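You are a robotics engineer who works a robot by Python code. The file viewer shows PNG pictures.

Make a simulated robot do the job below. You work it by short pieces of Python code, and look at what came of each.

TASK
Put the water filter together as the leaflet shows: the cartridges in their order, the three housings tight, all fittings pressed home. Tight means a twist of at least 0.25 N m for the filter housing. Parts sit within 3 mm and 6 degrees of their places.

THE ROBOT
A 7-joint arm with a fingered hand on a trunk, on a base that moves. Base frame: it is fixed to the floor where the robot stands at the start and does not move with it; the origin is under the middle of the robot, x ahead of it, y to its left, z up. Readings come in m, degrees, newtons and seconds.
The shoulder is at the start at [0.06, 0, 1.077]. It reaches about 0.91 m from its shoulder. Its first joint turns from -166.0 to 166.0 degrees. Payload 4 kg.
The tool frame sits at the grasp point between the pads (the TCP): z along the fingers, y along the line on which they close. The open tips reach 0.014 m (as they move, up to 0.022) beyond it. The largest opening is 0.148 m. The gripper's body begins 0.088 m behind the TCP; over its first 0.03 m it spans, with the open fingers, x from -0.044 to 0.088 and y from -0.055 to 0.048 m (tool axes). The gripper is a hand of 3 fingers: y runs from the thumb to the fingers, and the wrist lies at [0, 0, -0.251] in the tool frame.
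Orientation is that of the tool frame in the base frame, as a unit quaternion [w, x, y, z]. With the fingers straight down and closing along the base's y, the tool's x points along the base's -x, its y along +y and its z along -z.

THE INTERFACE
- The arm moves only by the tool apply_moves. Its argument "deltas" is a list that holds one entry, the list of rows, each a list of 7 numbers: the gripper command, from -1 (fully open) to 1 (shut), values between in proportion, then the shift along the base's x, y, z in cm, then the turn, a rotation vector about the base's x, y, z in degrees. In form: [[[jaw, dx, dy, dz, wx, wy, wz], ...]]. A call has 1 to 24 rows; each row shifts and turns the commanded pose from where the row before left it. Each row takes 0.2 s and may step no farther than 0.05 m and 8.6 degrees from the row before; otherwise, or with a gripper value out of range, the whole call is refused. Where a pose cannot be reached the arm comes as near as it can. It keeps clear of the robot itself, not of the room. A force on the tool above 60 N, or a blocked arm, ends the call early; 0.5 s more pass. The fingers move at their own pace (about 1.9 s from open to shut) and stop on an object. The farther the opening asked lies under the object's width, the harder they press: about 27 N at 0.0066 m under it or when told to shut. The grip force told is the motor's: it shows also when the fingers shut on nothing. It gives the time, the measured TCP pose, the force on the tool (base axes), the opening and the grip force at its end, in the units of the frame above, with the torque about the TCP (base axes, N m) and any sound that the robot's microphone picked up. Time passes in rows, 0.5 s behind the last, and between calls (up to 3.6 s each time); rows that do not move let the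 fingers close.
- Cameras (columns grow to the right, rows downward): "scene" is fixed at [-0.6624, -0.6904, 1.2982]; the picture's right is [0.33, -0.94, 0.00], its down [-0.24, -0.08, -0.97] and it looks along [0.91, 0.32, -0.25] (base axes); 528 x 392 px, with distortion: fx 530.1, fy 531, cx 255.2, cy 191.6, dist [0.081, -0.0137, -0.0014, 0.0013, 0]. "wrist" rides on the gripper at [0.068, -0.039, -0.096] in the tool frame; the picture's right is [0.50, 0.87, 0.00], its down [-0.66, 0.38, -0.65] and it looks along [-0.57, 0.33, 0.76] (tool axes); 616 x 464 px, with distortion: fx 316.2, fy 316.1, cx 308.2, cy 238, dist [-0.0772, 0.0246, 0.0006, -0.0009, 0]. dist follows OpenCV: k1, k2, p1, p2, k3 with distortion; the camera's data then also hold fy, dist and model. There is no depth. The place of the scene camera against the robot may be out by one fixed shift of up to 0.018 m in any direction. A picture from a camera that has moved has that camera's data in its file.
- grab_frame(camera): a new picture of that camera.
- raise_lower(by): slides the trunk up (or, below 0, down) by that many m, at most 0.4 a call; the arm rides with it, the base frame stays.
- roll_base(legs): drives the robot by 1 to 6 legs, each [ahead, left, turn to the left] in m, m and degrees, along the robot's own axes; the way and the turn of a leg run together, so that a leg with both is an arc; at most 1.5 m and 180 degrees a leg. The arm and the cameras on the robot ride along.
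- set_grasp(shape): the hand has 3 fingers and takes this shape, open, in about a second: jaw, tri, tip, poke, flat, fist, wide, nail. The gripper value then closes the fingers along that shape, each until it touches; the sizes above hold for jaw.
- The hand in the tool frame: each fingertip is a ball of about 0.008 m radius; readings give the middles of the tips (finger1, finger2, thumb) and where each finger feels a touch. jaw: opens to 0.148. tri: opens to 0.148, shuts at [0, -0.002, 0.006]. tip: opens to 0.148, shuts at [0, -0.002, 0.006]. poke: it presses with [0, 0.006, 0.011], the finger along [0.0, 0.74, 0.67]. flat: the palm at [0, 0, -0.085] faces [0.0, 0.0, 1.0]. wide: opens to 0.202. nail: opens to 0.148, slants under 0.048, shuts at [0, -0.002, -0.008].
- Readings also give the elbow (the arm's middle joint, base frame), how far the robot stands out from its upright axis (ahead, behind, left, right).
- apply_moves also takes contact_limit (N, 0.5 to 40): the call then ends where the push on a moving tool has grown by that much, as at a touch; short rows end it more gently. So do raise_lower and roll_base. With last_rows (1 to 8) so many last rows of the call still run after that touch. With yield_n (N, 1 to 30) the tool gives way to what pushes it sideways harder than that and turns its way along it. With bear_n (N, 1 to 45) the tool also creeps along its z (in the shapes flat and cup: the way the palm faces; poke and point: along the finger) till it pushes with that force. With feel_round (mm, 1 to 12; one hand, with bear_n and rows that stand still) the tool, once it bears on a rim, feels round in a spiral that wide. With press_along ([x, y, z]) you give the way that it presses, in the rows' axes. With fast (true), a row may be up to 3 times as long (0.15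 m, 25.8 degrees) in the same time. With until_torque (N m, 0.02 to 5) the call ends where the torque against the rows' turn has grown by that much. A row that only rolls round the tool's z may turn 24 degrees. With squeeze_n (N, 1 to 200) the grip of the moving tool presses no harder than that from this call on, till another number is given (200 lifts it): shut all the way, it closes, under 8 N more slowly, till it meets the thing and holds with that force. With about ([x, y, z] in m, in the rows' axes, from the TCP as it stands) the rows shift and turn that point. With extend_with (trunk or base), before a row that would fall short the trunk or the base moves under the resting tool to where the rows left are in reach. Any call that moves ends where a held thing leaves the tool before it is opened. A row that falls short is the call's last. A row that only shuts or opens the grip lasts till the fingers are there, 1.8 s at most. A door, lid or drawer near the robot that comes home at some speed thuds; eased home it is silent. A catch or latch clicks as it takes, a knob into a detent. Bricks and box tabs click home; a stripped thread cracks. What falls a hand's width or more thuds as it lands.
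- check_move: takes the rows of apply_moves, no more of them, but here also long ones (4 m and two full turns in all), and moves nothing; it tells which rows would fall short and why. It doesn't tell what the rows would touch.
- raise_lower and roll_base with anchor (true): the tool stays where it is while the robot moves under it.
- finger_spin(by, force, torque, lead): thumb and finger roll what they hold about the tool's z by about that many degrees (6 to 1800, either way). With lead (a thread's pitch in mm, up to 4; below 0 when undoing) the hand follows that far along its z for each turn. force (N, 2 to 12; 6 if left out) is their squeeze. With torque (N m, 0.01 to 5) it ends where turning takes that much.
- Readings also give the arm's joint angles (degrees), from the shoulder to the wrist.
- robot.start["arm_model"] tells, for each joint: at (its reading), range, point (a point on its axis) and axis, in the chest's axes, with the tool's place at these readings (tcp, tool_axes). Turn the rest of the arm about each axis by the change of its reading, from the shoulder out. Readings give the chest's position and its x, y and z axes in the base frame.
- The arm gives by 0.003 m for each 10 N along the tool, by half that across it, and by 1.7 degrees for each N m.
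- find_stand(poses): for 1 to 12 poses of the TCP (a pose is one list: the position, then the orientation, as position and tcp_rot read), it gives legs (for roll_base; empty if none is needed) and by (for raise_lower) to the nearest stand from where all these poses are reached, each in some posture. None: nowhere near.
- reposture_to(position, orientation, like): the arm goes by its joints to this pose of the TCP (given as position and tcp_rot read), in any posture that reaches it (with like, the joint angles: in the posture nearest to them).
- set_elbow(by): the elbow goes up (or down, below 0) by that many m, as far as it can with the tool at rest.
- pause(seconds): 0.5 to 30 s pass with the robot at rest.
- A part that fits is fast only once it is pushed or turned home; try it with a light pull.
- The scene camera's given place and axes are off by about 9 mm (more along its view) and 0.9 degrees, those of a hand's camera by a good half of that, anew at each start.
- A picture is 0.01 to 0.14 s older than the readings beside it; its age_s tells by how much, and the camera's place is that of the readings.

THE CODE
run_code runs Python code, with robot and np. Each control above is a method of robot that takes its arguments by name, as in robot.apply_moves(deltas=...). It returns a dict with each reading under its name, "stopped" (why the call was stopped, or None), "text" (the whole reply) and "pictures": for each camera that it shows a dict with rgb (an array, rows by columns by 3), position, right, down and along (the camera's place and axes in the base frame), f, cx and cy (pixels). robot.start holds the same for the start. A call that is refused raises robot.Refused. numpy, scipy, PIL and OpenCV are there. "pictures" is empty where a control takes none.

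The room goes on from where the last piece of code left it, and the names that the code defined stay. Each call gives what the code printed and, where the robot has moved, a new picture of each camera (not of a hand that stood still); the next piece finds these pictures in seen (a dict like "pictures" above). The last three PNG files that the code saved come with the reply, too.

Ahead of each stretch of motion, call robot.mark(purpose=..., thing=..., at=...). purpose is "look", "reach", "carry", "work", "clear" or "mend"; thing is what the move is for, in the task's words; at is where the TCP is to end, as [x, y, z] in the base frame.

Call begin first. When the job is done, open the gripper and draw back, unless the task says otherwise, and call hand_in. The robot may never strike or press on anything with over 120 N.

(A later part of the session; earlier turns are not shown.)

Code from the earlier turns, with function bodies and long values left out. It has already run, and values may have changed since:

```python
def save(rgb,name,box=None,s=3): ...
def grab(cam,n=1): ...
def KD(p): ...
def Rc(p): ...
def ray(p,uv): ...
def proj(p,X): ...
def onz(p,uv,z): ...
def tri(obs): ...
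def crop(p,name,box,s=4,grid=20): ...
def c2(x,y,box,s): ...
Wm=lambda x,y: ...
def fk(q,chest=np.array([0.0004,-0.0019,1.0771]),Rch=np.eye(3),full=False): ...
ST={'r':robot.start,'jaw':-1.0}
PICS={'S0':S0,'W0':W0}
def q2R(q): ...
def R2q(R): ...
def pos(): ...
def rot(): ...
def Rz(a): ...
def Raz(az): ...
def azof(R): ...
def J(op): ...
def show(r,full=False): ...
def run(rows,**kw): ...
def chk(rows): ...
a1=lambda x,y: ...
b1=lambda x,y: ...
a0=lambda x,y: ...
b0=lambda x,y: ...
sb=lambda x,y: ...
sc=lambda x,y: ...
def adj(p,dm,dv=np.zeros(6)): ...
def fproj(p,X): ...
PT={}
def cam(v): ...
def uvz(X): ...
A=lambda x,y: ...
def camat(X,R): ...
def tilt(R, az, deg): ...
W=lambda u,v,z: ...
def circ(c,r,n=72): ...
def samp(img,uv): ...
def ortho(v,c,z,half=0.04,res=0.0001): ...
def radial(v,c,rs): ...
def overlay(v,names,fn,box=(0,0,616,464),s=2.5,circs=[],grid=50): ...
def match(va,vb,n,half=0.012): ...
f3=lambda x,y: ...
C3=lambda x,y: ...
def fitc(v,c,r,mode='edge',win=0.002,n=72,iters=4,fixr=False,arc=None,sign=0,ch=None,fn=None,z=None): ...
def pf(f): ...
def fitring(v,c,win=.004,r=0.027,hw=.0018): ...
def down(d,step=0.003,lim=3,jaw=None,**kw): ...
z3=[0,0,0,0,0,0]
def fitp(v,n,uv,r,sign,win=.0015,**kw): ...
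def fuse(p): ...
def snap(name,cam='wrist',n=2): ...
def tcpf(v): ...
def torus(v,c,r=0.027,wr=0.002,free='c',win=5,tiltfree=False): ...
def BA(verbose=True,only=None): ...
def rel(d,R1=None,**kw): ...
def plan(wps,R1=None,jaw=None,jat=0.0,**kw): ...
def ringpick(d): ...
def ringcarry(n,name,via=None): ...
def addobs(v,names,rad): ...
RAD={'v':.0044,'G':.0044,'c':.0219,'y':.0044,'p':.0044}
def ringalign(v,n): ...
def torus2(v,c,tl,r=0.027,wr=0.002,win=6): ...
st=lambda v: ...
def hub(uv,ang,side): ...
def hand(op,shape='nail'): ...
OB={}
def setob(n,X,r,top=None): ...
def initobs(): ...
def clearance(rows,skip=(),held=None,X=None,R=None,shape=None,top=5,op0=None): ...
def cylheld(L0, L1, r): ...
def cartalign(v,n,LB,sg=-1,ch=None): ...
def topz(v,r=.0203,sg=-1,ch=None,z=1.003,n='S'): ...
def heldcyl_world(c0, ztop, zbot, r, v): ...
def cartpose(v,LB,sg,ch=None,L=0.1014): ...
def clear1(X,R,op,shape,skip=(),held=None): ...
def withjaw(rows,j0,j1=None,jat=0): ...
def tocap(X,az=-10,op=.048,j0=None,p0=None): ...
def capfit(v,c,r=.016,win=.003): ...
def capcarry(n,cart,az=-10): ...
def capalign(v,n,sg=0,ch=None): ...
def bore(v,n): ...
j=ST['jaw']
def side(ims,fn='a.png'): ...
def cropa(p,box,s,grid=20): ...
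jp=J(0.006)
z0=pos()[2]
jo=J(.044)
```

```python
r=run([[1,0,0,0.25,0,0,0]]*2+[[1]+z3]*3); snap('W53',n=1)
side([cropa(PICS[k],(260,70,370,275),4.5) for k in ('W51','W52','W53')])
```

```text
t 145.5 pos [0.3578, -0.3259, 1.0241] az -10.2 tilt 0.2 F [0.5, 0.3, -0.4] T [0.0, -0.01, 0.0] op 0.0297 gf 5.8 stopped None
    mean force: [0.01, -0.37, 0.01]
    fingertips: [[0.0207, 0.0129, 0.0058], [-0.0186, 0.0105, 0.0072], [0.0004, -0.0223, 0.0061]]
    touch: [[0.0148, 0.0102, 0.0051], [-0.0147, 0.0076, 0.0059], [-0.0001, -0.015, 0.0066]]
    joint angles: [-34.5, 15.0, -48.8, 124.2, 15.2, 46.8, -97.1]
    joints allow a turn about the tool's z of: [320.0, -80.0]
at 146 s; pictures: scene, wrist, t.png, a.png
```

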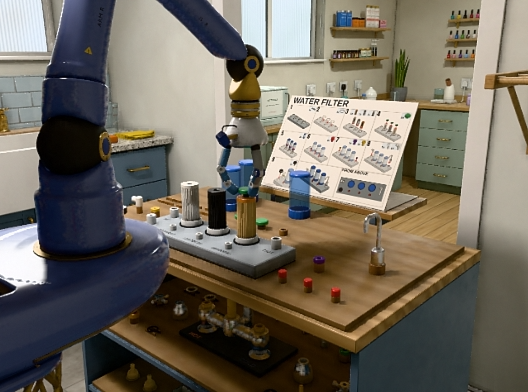

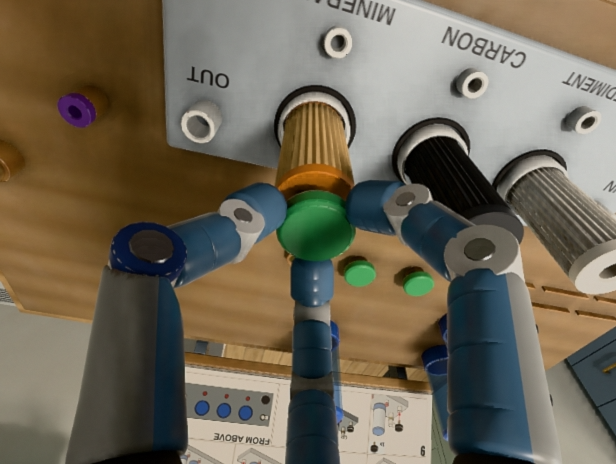

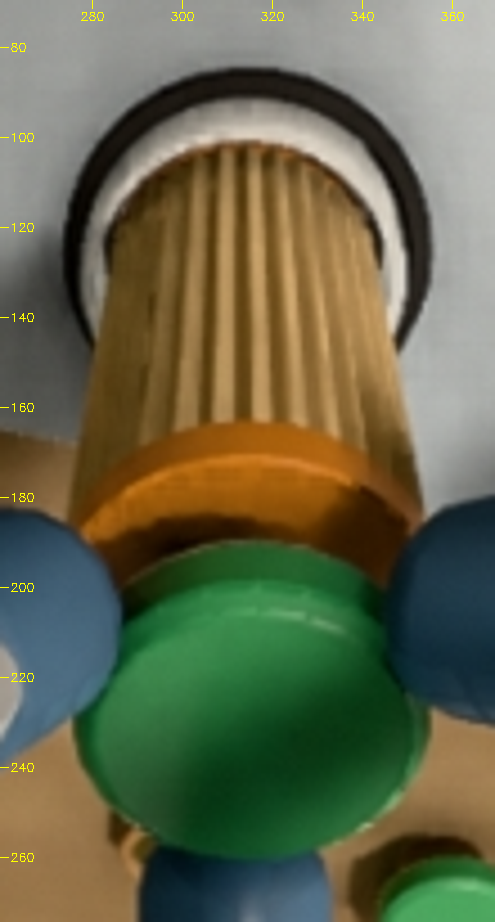

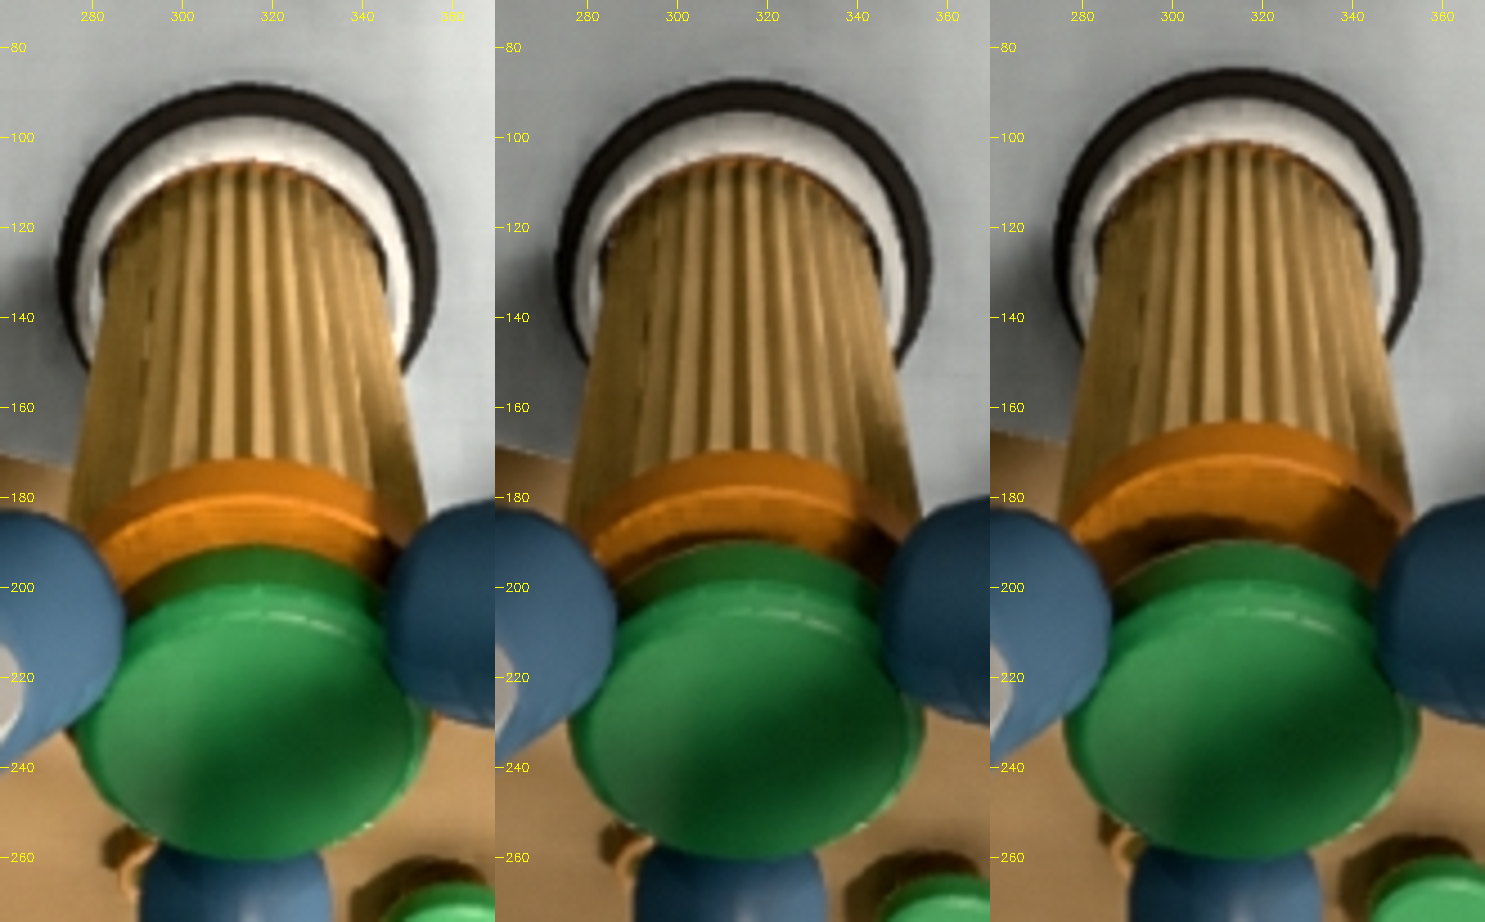

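```python
r=run([[1,0,0,-0.35,0,0,0]]*3,contact_limit=6)
setob('orange',[*PT['spM'][:2],1.010],.0205)
X=CAP['g2']; p0=pos()
rows=tocap(X,j0=J(.048)); print(len(rows),chk(rows)); c=clearance(rows[1:],X=p0+np.array(rows[0][1:4])/100,op0=.048); assert c>.002
robot.mark(purpose='clear',thing='green cap',at=[float(p0[0]),float(p0[1]),1.04])
r=run([[J(.048)]+z3])
robot.mark(purpose='reach',thing='second green cap',at=[float(X[0]),float(X[1]),0.897])
r=run(rows); snap('W54',n=1)
f=capfit('W54',X,r=.0168); print(pf(f),f['c']-tcpf('W54'),'cmd-meas',np.array([X[0],X[1],.92])-pos())
```

```text
t 146.6 pos [0.3589, -0.3275, 1.0145] az -10.2 tilt 0.2 F [-0.6, 0.4, 3.5] T [-0.04, -0.04, 0.02] op 0.03 gf 8.0 stopped None
    fingertips: [[0.0207, 0.0129, 0.0058], [-0.0186, 0.0105, 0.0072], [-0.0002, -0.0217, 0.0046]]
    touch: [[0.0148, 0.0097, 0.0051], [-0.0147, 0.0098, 0.008], [0.0005, -0.0161, 0.0066]]
    joint angles: [-33.4, 16.3, -47.8, 124.8, 16.7, 45.3, -98.4]
    joints allow a turn about the tool's z of: [320.0, -80.0]
9 every row is in reach
clearance mm: orange 7 (thtip, row 1), g2 17 (f1tip, row 8), black 25 (f1tip, row 2), g1 32 (f1tip, row 8), table 34 (f1tip, row 8)
t 147.8 pos [0.3588, -0.3263, 1.013] az -10.2 tilt 0.3 F [0.9, 0.2, 0.3] T [-0.01, -0.01, 0.04] op 0.0474 gf 0.1 stopped None
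    mean force: [0.03, -0.29, 1.45]
    fingertips: [[0.0264, 0.0157, 0.0061], [-0.0285, 0.0152, 0.0064], [-0.0008, -0.0314, 0.0061]]
    joint angles: [-33.4, 16.4, -47.7, 124.8, 16.8, 45.3, -98.4]
    joints allow a turn about the tool's z of: [320.0, -80.0]
t 150.1 pos [0.5298, -0.3038, 0.9194] az -10.2 tilt 0.3 F [0.6, -0.1, -0.1] T [0.01, -0.02, 0.05] op 0.0475 gf 0.1 stopped None
    fingertips: [[0.0264, 0.0157, 0.0061], [-0.0285, 0.0152, 0.0064], [-0.0008, -0.0314, 0.0061]]
    joint angles: [-27.6, 46.3, -33.8, 95.2, 32.1, 48.6, -93.1]
    joints allow a turn about the tool's z of: [290.0, -140.0]
c [ 0.5304 -0.3038  0.893 ] r 16.71 n 38 rms 0.14 uv [313.4 203.6] [ 0.0003  0.0003 -0.0262] cmd-meas [ 0.0009 -0.0007  0.0006]
at 150 s; pictures: scene, wrist
```

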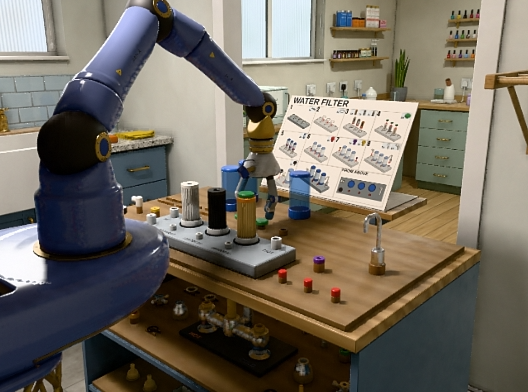

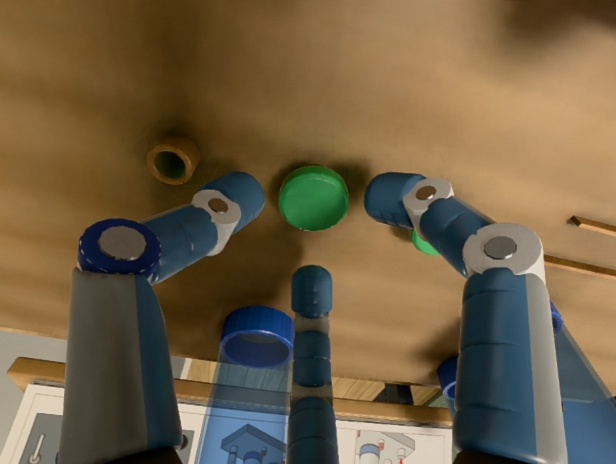

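```python
def cappick(v,f,z=0.8988):
    d=f['c']-tcpf(v); dz=z-tcpf(v)[2]; j=ST['jaw']
    return run([[j,d[0]*70,d[1]*70,dz*60,0,0,0],[j,0,0,dz*40,0,0,0],[j]+z3,[1]+z3],squeeze_n=10)
r=cappick('W54',f); assert r['opening']>.026 and r['grasp_force']>3
OB.pop('g2'); r=capcarry('C','black'); snap('W55',n=2)
t=tcpf('W55'); fc=capfit('W55',[t[0],t[1],t[2]-.006],r=.0168); print('cap',pf(fc),fc['c']-t); addobs('W55',['vS','vC','vM'],RAD); BA(False); fb=bore('W55','C')
overlay('W55',[],'a.png',(230,120,400,290),7,circs=[(fc['c'],fc['r']),(fb['c'],.007),([*PT['spC'][:2],1.0016],.0202)],grid=20)
```

```text
t 152.1 pos [0.5309, -0.3035, 0.8995] az -10.2 tilt 0.3 F [0.4, -1.0, -0.2] T [-0.03, 0.0, 0.01] op 0.0308 gf 10.0 stopped None
    mean force: [-0.07, 0.16, 0.09]
    fingertips: [[0.0203, 0.0105, 0.0063], [-0.0189, 0.0101, 0.0047], [-0.0008, -0.0229, 0.0048]]
    touch: [[0.0152, 0.0067, 0.0057], [-0.0136, 0.0078, 0.0055], [0.0012, -0.017, 0.0047]]
    joint angles: [-26.5, 48.4, -32.2, 95.3, 33.2, 46.2, -93.8]
    joints allow a turn about the tool's z of: [290.0, -140.0]
9 every row is in reach
clearance mm: black 14 (held, row 9), g1 28 (f1tip, row 1), orange 44 (thtip, row 9), h3 50 (f2prox, row 1), white 54 (f1tip, row 9)
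t 154.3 pos [0.3934, -0.2448, 1.0369] az -9.6 tilt 0.4 F [0.4, 0.2, -0.5] T [-0.03, -0.04, 0.0] op 0.0308 gf 10.7 stopped None
    fingertips: [[0.0189, 0.0113, 0.005], [-0.0192, 0.0103, 0.0051], [-0.0008, -0.0229, 0.0048]]
    touch: [[0.0148, 0.0063, 0.0067], [-0.0135, 0.0084, 0.0062], [0.0006, -0.0172, 0.005]]
    joint angles: [-50.1, 11.7, -49.0, 124.1, 11.7, 48.3, -79.9]
    joints allow a turn about the tool's z of: [300.0, -100.0]
cap c [ 0.3939 -0.2449  1.0309] r 16.80 n 30 rms 0.13 uv [312.5 232.2] [ 0.0009 -0.0001 -0.006 ]
  + vS c [ 0.3788 -0.139   0.9127] r 4.29 n 72 rms 0.08 uv [466.5  80.5] [ 0.2 -0.3  0. ]
  + vC c [ 0.3425 -0.2213  0.9127] r 4.34 n 72 rms 0.10 uv [337.3  39.3] [ 0.2 -0.2  0. ]
BA cost 50.1, largest change h2 0.0 mm w [-1.1 -5.4 -7.1] [-0.47 -0.15 -0.41]
bore c [ 0.3927 -0.2431  1.0005] r 7.00 n 22 rms 0.15 uv [315.2 190.9] [-0.001   0.0007  0.0733]
at 154 s; pictures: scene, wrist, a.png
```

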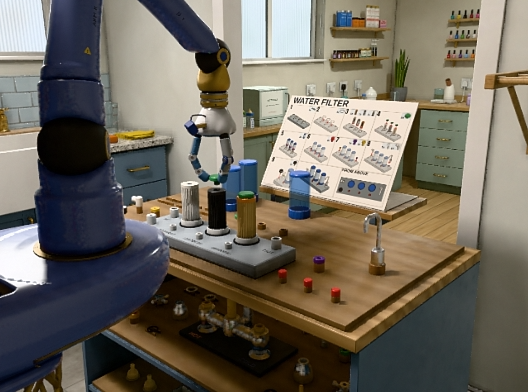

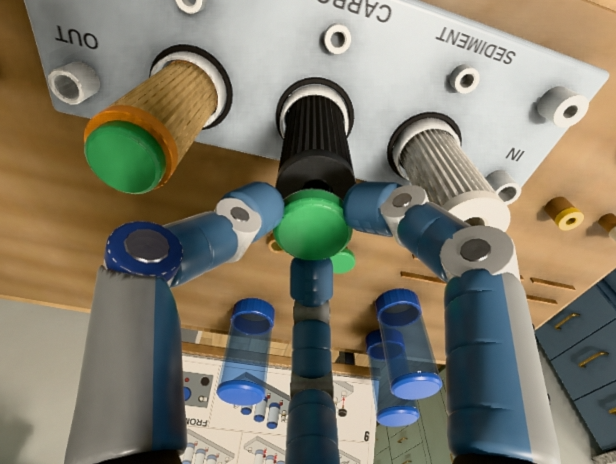

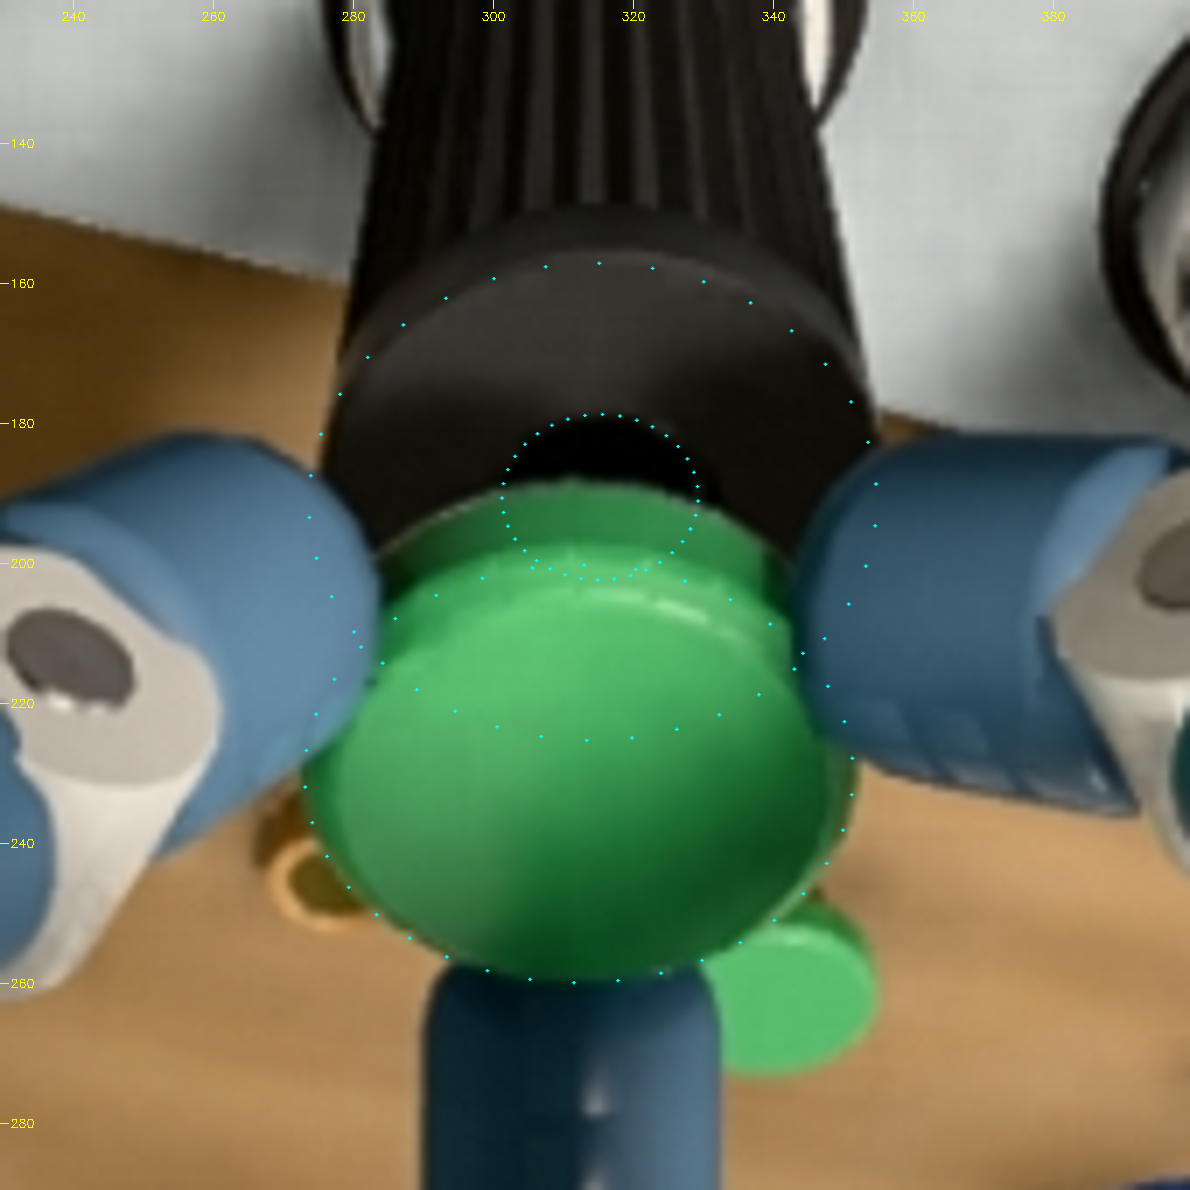

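```python
d=(2*fb['c']+PT['spC'])/3-fc['c']; print(d); j=ST['jaw']
r=run([[j,d[0]*100,d[1]*100,-0.6,0,0,0]]+[[j,0,0,-0.25,0,0,0]]*8,contact_limit=5); print('disc underside',pos()[2]-.0135)
assert pos()[2]<1.018
robot.mark(purpose='work',thing='second green cap',at=[0.393,-0.243,1.022])
jo=J(0.040); jp=J(0.006)
r=run([[jo]+z3,[jo,0,0,0.7,0,0,0],[jo,0,0,0.7,0,0,0],[jp]+z3],squeeze_n=27)
r=run([[jp,0,0,-0.4,0,0,0]]*3+[[jp]+z3]*4,bear_n=36); snap('W56',n=1)
```

```text
[-0.0008  0.0015 -0.0548]
t 156.9 pos [0.3942, -0.2426, 1.0152] az -9.6 tilt 0.5 F [0.4, 0.0, 2.0] T [0.01, -0.04, -0.02] op 0.0314 gf 10.2 stopped stopped in row 9: the force on the tool changed by as much as was asked; the commanded pose now lies on the row's line, as far along as the tool got
    fingertips: [[0.0198, 0.0115, 0.0057], [-0.0192, 0.0103, 0.0051], [-0.0008, -0.0229, 0.0048]]
    touch: [[0.0144, 0.0069, 0.0056], [-0.0149, 0.0078, 0.0058], [0.0012, -0.0164, 0.0056]]
    joint angles: [-48.0, 14.5, -46.9, 125.8, 14.9, 44.7, -82.4]
    joints allow a turn about the tool's z of: [300.0, -100.0]
    stopped in row 9: the force on the tool changed by as much as was asked; the commanded pose now lies on the row's line, as far along as the tool got
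disc underside 1.0017
t 159.9 pos [0.3943, -0.245, 1.0302] az -9.6 tilt 0.4 F [0.5, 0.3, 0.6] T [-0.01, 0.0, 0.03] op 0.0056 gf 0.0 stopped None
    fingertips: [[0.0083, 0.0052, 0.0059], [-0.0091, 0.0053, 0.0065], [0.0005, -0.0105, 0.0063]]
    joint angles: [-49.0, 12.6, -47.7, 124.7, 12.6, 47.1, -80.4]
    joints allow a turn about the tool's z of: [300.0, -100.0]
t 161.8 pos [0.3943, -0.2436, 1.0226] az -9.6 tilt 0.5 F [-1.0, -0.8, 33.6] T [-0.02, 0.07, 0.01] op 0.0105 gf 17.3 stopped None
    mean force: [-1.48, -1.77, 34.04]
    fingertips: [[0.005, 0.0028, 0.0015], [-0.0058, 0.0031, 0.0032], [0.0001, -0.0058, 0.0019]]
    touch: [-, -, [0.0009, -0.0036, 0.0067]]
    joint angles: [-47.8, 13.9, -46.7, 125.1, 13.9, 45.6, -81.6]
    joints allow a turn about the tool's z of: [300.0, -100.0]
at 162 s; pictures: scene, wrist
```

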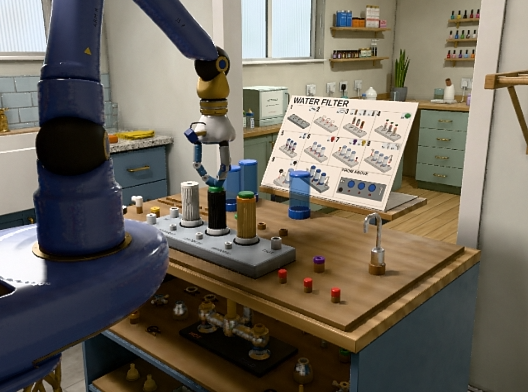

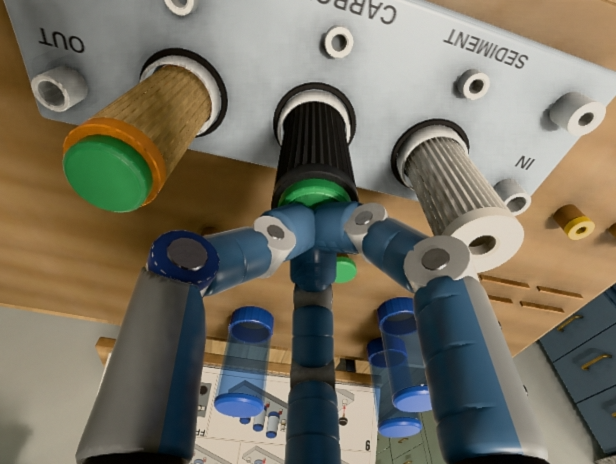

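```python
jo=J(.044); jm=J(.012)
r=run([[jm,0,0,0.8,0,0,0],[jm,0,0,0.8,0,0,0],[jo]+z3])
dz=1.0148-pos()[2]
r=run([[jo,0,0,dz*50,0,0,0]]*2+[[jo]+z3,[1]+z3],squeeze_n=8); snap('W57',n=1)
r=run([[1,0,0,0.35,0,0,0]]*2+[[1]+z3]*3); snap('W58',n=1)
side([cropa(PICS[k],(260,70,370,275),4.5) for k in ('W56','W57','W58')])
```

```text
t 163.2 pos [0.3923, -0.2431, 1.0246] az -9.6 tilt 0.4 F [0.1, -0.2, 0.3] T [0.0, 0.0, -0.01] op 0.0436 gf 0.0 stopped None
    fingertips: [[0.0261, 0.0144, 0.0061], [-0.0254, 0.0153, 0.0066], [0.0001, -0.0306, 0.0063]]
    joint angles: [-48.0, 13.0, -46.8, 124.9, 12.9, 46.4, -80.7]
    joints allow a turn about the tool's z of: [300.0, -100.0]
t 165.1 pos [0.3937, -0.2433, 1.0163] az -9.6 tilt 0.4 F [-0.1, 0.7, -0.5] T [-0.01, 0.03, 0.02] op 0.029 gf 5.4 stopped None
    mean force: [0.07, -0.15, 0.13]
    fingertips: [[0.0194, 0.0121, 0.006], [-0.0186, 0.0107, 0.0059], [-0.0005, -0.0214, 0.0056]]
    touch: [[0.0155, 0.0089, 0.0064], [-0.0134, 0.0086, 0.0076], [0.001, -0.017, 0.0074]]
    joint angles: [-47.0, 14.3, -45.9, 125.6, 14.4, 44.9, -82.0]
    joints allow a turn about the tool's z of: [300.0, -100.0]
t 166.2 pos [0.3935, -0.2423, 1.0223] az -9.6 tilt 0.4 F [0.1, -0.1, 0.3] T [-0.03, -0.01, 0.0] op 0.0292 gf 6.1 stopped None
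    mean force: [0.07, 0.24, -0.09]
    fingertips: [[0.0194, 0.0121, 0.006], [-0.0185, 0.0108, 0.0043], [0.0005, -0.0215, 0.007]]
    touch: [[0.0155, 0.0086, 0.0074], [-0.0144, 0.0086, 0.0077], [-0.0009, -0.0159, 0.007]]
    joint angles: [-47.6, 13.5, -46.2, 125.0, 13.4, 45.9, -81.0]
    joints allow a turn about the tool's z of: [300.0, -100.0]
at 166 s; pictures: scene, wrist, t.png, a.png
```

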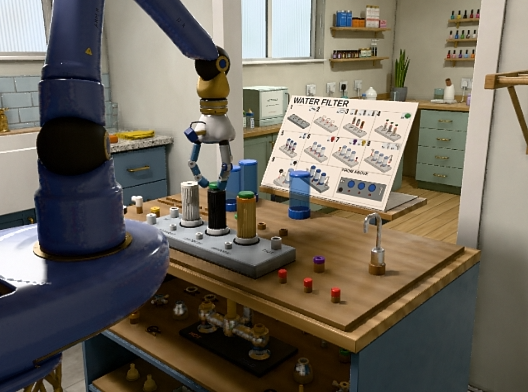

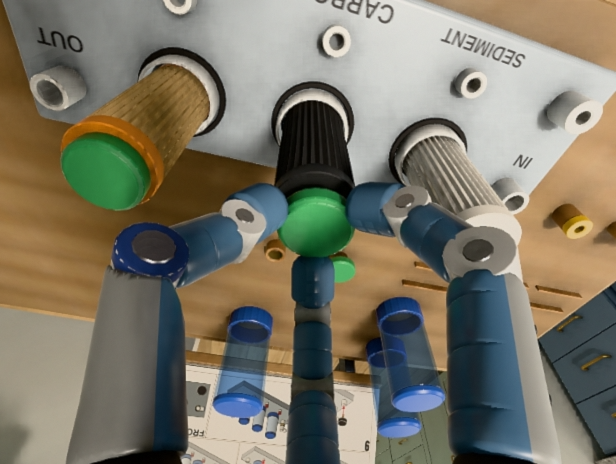

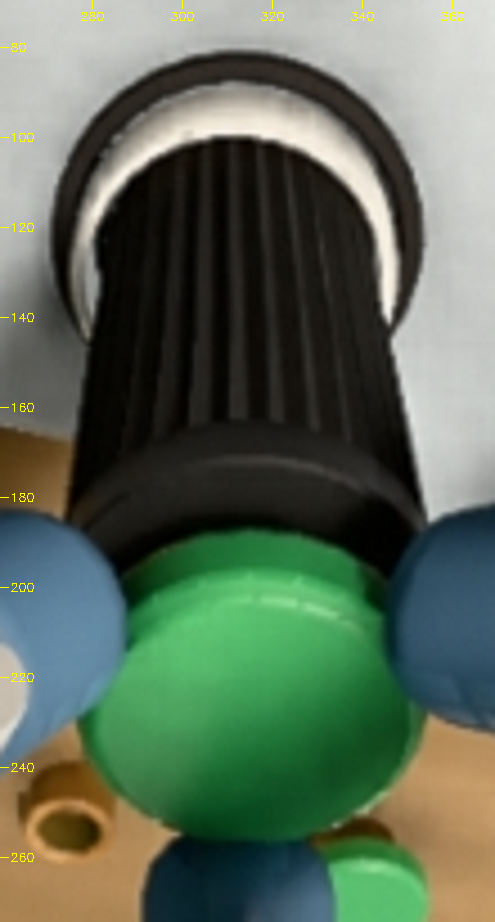

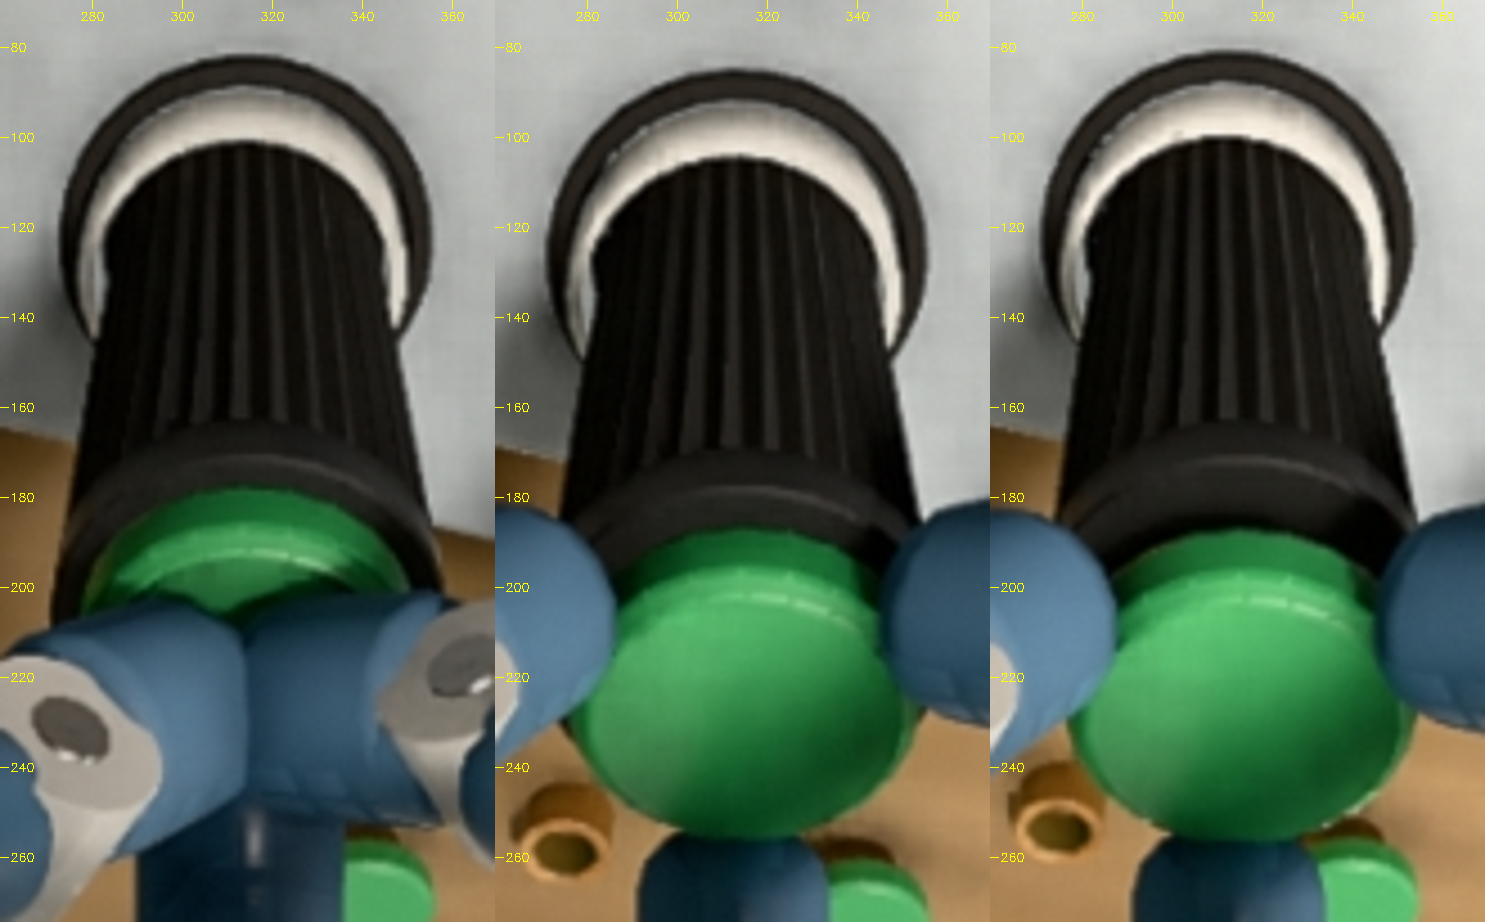

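```python
r=run([[1,0,0,-0.4,0,0,0]]*2,contact_limit=6)
setob('black',[*PT['spC'][:2],1.010],.0205)
X=CAP['g1']; p0=pos()
rows=tocap(X,j0=J(.048),az=-20); print(len(rows),chk(rows)); c=clearance(rows[1:],X=p0+np.array(rows[0][1:4])/100,op0=.048); assert c>.002
robot.mark(purpose='clear',thing='second green cap',at=[float(p0[0]),float(p0[1]),1.04])
r=run([[J(.048)]+z3])
robot.mark(purpose='reach',thing='third green cap',at=[float(X[0]),float(X[1]),0.898])
r=run(rows); snap('W59',n=1)
f=capfit('W59',X,r=.0168); print(pf(f),f['c']-tcpf('W59'),'cmd-meas',np.array([X[0],X[1],.92])-pos())
```

```text
t 167.1 pos [0.3937, -0.2441, 1.0175] az -9.6 tilt 0.4 F [-1.1, -0.3, 1.8] T [0.02, 0.0, 0.02] op 0.0298 gf 8.1 stopped None
    fingertips: [[0.0194, 0.0121, 0.006], [-0.0185, 0.0108, 0.0043], [0.0005, -0.0215, 0.007]]
    touch: [[0.0153, 0.009, 0.0059], [-0.0155, 0.0093, 0.0074], [0.0006, -0.0161, 0.0074]]
    joint angles: [-46.8, 14.4, -45.6, 125.6, 14.3, 44.8, -81.9]
    joints allow a turn about the tool's z of: [300.0, -100.0]
9 every row is in reach
clearance mm: black 9 (thtip, row 1), g1 17 (thtip, row 8), white 29 (f1tip, row 2), table 34 (f1tip, row 8), orange 34 (thtip, row 1)
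t 168.3 pos [0.3924, -0.2439, 1.0155] az -9.6 tilt 0.4 F [0.6, -0.3, 0.4] T [-0.03, -0.02, -0.01] op 0.0473 gf 0.0 stopped None
    mean force: [-0.13, -0.27, 1.2]
    fingertips: [[0.027, 0.0157, 0.0056], [-0.027, 0.0157, 0.0055], [-0.0009, -0.0324, 0.0063]]
    joint angles: [-46.8, 14.4, -45.6, 125.7, 14.4, 44.7, -82.0]
    joints allow a turn about the tool's z of: [300.0, -100.0]
t 170.5 pos [0.5598, -0.2382, 0.9182] az -20.1 tilt 0.3 F [0.9, 0.5, -0.9] T [-0.02, 0.0, -0.02] op 0.048 gf 0.1 stopped None
    fingertips: [[0.027, 0.0157, 0.0056], [-0.0275, 0.016, 0.006], [-0.0009, -0.0324, 0.0063]]
    joint angles: [-35.2, 47.8, -34.3, 92.7, 33.1, 50.1, -75.6]
    joints allow a turn about the tool's z of: [270.0, -160.0]
c [ 0.5597 -0.2394  0.893 ] r 16.78 n 37 rms 0.11 uv [310.7 205.7] [ 0.0004 -0.0008 -0.0251] cmd-meas [-0.0011 -0.0021  0.0018]
at 170 s; pictures: scene, wrist
```

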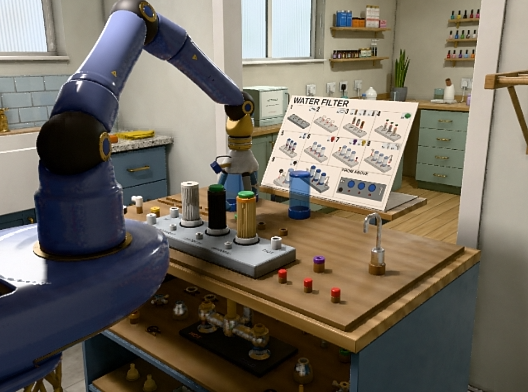

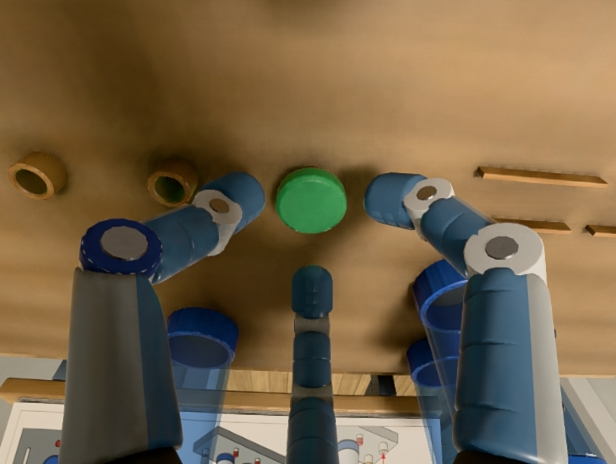

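```python
r=cappick('W59',f); assert r['opening']>.026 and r['grasp_force']>3
OB.pop('g1'); r=capcarry('S','white',az=-24); snap('W60',n=2)
t=tcpf('W60'); fc=capfit('W60',[t[0],t[1],t[2]-.006],r=.0168); print('cap',pf(fc),fc['c']-t); addobs('W60',['vS','vC','vM','GP','IN'],RAD); BA(False); fb=bore('W60','S')
overlay('W60',[],'a.png',(230,120,400,290),7,circs=[(fc['c'],fc['r']),(fb['c'],.007),([*PT['spS'][:2],1.0016],.0202)],grid=20)
```

```text
t 172.4 pos [0.5592, -0.24, 0.8996] az -20.1 tilt 0.3 F [0.5, -1.2, 0.3] T [0.01, 0.01, -0.01] op 0.0306 gf 9.6 stopped None
    mean force: [0.19, 0.11, -0.05]
    fingertips: [[0.0189, 0.0116, 0.0049], [-0.0195, 0.0116, 0.0045], [0.0004, -0.021, 0.0069]]
    touch: [[0.0149, 0.0083, 0.0057], [-0.0145, 0.0088, 0.006], [-0.0012, -0.0159, 0.0055]]
    joint angles: [-34.2, 49.7, -32.9, 92.7, 34.0, 48.0, -76.3]
    joints allow a turn about the tool's z of: [270.0, -160.0]
9 every row is in reach
clearance mm: white 14 (held, row 9), black 47 (thtip, row 9), h1 61 (palm, row 1), h3 78 (f2prox, row 2), colS 80 (cam, row 1)
t 174.7 pos [0.4302, -0.1605, 1.0399] az -23.7 tilt 0.3 F [0.1, -0.8, -0.7] T [0.02, -0.02, 0.01] op 0.0307 gf 9.8 stopped None
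    fingertips: [[0.0189, 0.0116, 0.0049], [-0.0195, 0.0116, 0.0045], [0.0004, -0.021, 0.0069]]
    touch: [[0.0138, 0.0087, 0.0048], [-0.0162, 0.0086, 0.0058], [-0.0012, -0.0165, 0.0065]]
    joint angles: [-62.6, 15.7, -48.7, 119.7, 15.0, 50.6, -54.4]
    joints allow a turn about the tool's z of: [270.0, -130.0]
cap c [ 0.4319 -0.1609  1.0337] r 16.68 n 37 rms 0.13 uv [314.6 233.5] [ 0.0018  0.0004 -0.006 ]
  + vS c [ 0.3791 -0.1383  0.9127] r 4.32 n 72 rms 0.12 uv [313.6  34.7] [0.5 0.5 0. ]
  + vC c [ 0.3428 -0.2206  0.9127] r 4.46 n 71 rms 0.16 uv [169.   35.8] [0.5 0.5 0. ]
  + vM c [ 0.3063 -0.3031  0.9127] r 4.38 n 71 rms 0.21 uv [29.5 38.5] [0.3 0.4 0. ]
  + GP c [ 0.4057 -0.0679  0.9227] r 4.45 n 72 rms 0.07 uv [441.5  32.7] [0.5 0.6 0. ]
  + IN c [ 0.4697 -0.0962  0.9228] r 7.40 n 72 rms 0.12 uv [416.3 143.4] [0.7 0.4 0. ]
BA cost 51.1, largest change yellow 0.4 mm w [-1.1 -5.4 -7.2] [-0.48 -0.14 -0.41]
bore c [ 0.4294 -0.1605  1.0005] r 7.00 n 24 rms 0.08 uv [313.7 187.5] [-0.0009  0.001   0.0734]
at 175 s; pictures: scene, wrist, a.png
```

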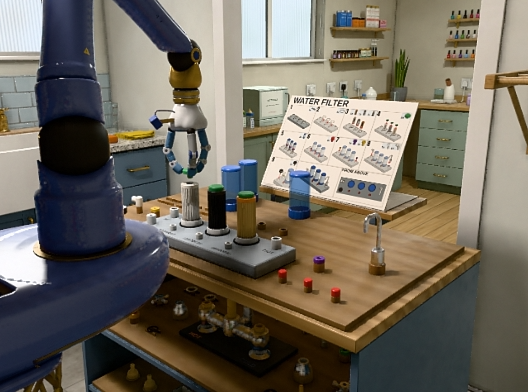

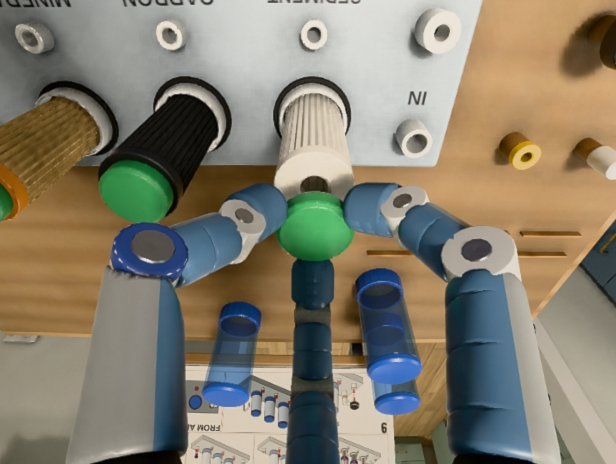

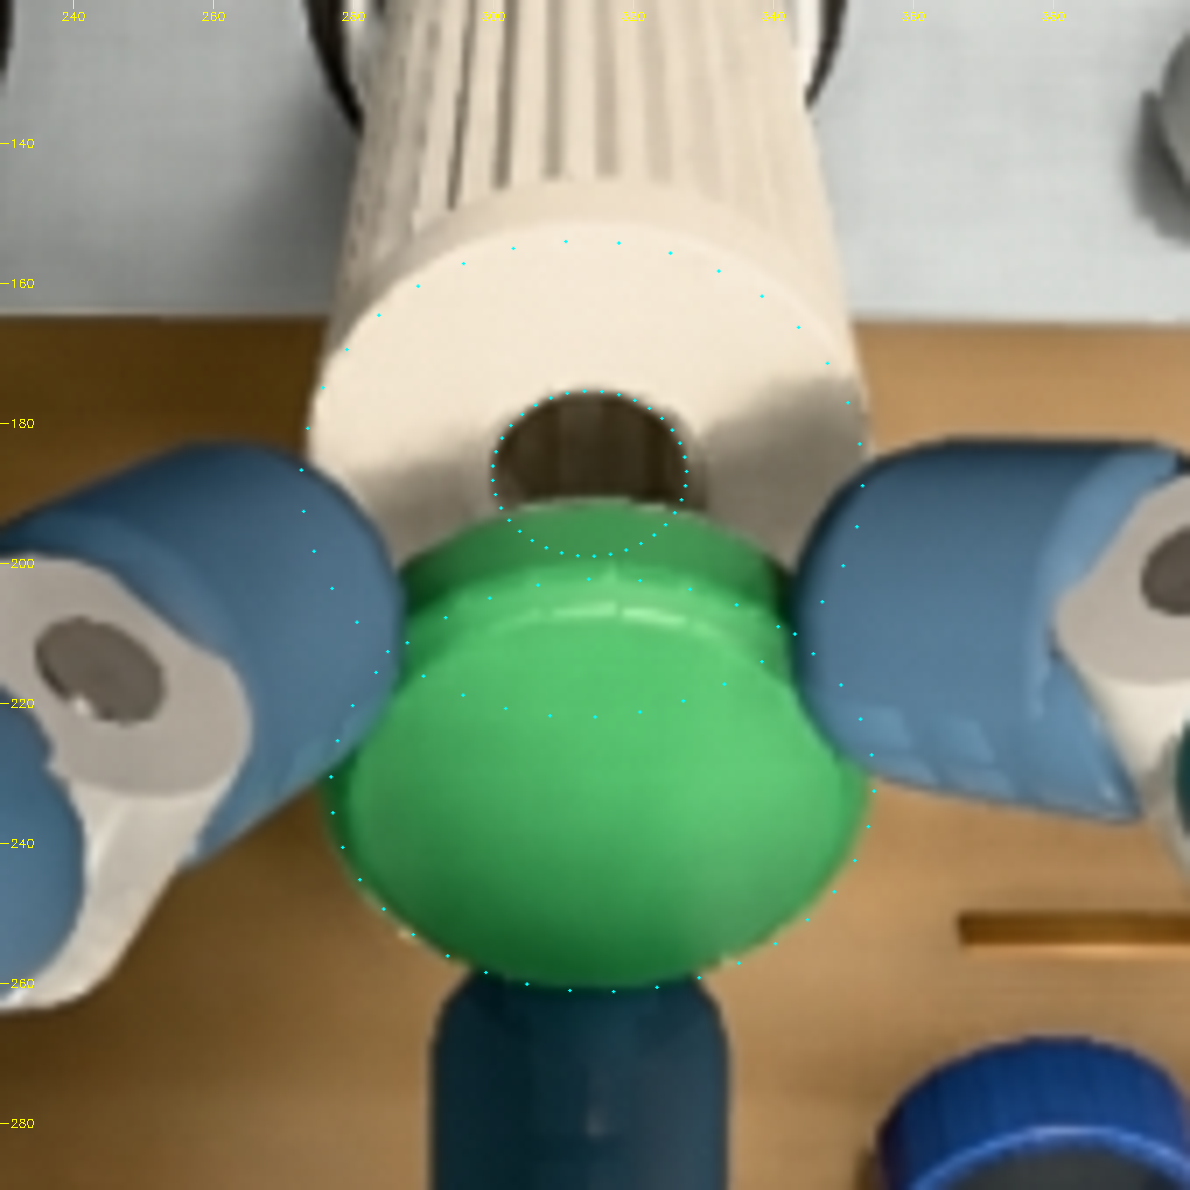

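```python
d=(2*fb['c']+PT['spS'])/3-fc['c']; print(d); j=ST['jaw']
r=run([[j,d[0]*100,d[1]*100,-0.9,0,0,0]]+[[j,0,0,-0.28,0,0,0]]*8,contact_limit=12); print('disc underside',pos()[2]-.0135)
setob('white',[*PT['spS'][:2],1.010],.0205)
def housefit(v,c,fn=None):
    p=cam(v); dd=np.array(c)-p['position']; az=np.degrees(np.arctan2(dd[1],dd[0]))
    return fitc(v,c,.0275,win=.004,arc=(az-80,az+80),ch=[-1,0,1],sign=-1)
for v in ('W3','W55','W60','W45','W39','W29','W27'):
    for n in ('h1','h2','h3'):
        uv=fproj(cam(v),PT[n])
        if 20<uv[0]<600 and 20<uv[1]<440: print(v,n,pf(housefit(v,PT[n])))
print(PT['h1'],PT['h2'],PT['h3'])
crop(PICS['W60'],'a.png',(190,250,440,430),6); crop(PICS['W36'],'b.png',(390,80,616,310),6)
```

```text
[-0.0022  0.     -0.0576]
t 177.2 pos [0.4266, -0.1606, 1.0146] az -23.7 tilt 0.2 F [0.3, 1.1, 3.6] T [0.09, 0.01, 0.01] op 0.0311 gf 10.3 stopped stopped in row 9: the force on the tool changed by as much as was asked; the commanded pose now lies on the row's line, as far along as the tool got
    fingertips: [[0.0188, 0.0111, 0.004], [-0.0208, 0.011, 0.0053], [0.0004, -0.021, 0.0069]]
    touch: [[0.0152, 0.0093, 0.0079], [-0.0161, 0.0081, 0.0064], [-0.0008, -0.0159, 0.0061]]
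    joint angles: [-60.2, 18.1, -46.4, 121.9, 17.9, 46.7, -56.9]
    joints allow a turn about the tool's z of: [270.0, -130.0]
    stopped in row 9: the force on the tool changed by as much as was asked; the commanded pose now lies on the row's line, as far along as the tool got
disc underside 1.0010999999999999
W3 h1 c [ 0.6855 -0.1856  0.99  ] r 48.57 n 5 rms 0.35 uv [545.8 229.7]
W3 h2 c [ 0.7722 -0.1843  0.99  ] r 21.80 n 21 rms 0.52 uv [492.9 256.6]
W3 h3 c [ 0.662  -0.3672  0.99  ] r 25.75 n 29 rms 0.23 uv [392.6 205.8]
W55 h1 c [ 0.6728 -0.1719  0.99  ] r 25.71 n 29 rms 0.33 uv [416.4 390.1]
W55 h2 c [ 0.7652 -0.1892  0.99  ] r 25.89 n 24 rms 0.37 uv [397.8 419.6]
W55 h3 c [ 0.6606 -0.3706  0.99  ] r 25.39 n 21 rms 0.31 uv [239.8 396.6]
W60 h1 c [ 0.6713 -0.1725  0.99  ] r 26.05 n 20 rms 0.38 uv [394.6 372.9]
W60 h2 c [ 0.7652 -0.1897  0.99  ] r 25.29 n 29 rms 0.35 uv [397.6 407. ]
W60 h3 c [ 0.6613 -0.3717  0.99  ] r 25.57 n 30 rms 0.36 uv [224.6 398.5]
W45 h1 None
W45 h2 None
W45 h3 None
W39 h3 c [ 0.6666 -0.363   0.99  ] r 25.67 n 24 rms 0.37 uv [394.8 441.2]
W29 h1 c [ 0.6728 -0.1729  0.99  ] r 25.62 n 21 rms 0.20 uv [400.6 386. ]
W29 h2 c [ 0.7663 -0.19    0.99  ] r 25.35 n 32 rms 0.48 uv [403.4 418.3]
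W29 h3 c [ 0.6627 -0.3728  0.99  ] r 24.96 n 25 rms 0.43 uv [224.8 412. ]
W27 h1 c [ 0.6672 -0.1727  0.99  ] r 28.38 n 17 rms 0.14 uv [553.6 136.1]
W27 h2 c [ 0.7602 -0.1862  0.99  ] r 29.26 n 10 rms 0.13 uv [487.8 299.8]
W27 h3 c [ 0.659  -0.3699  0.99  ] r 25.91 n 17 rms 0.15 uv [ 75.2 225.4]
[ 0.6696 -0.1713  0.99  ] [ 0.7599 -0.1886  0.99  ] [ 0.6564 -0.369   0.99  ]
at 177 s; pictures: scene, wrist, a.png, b.png
```

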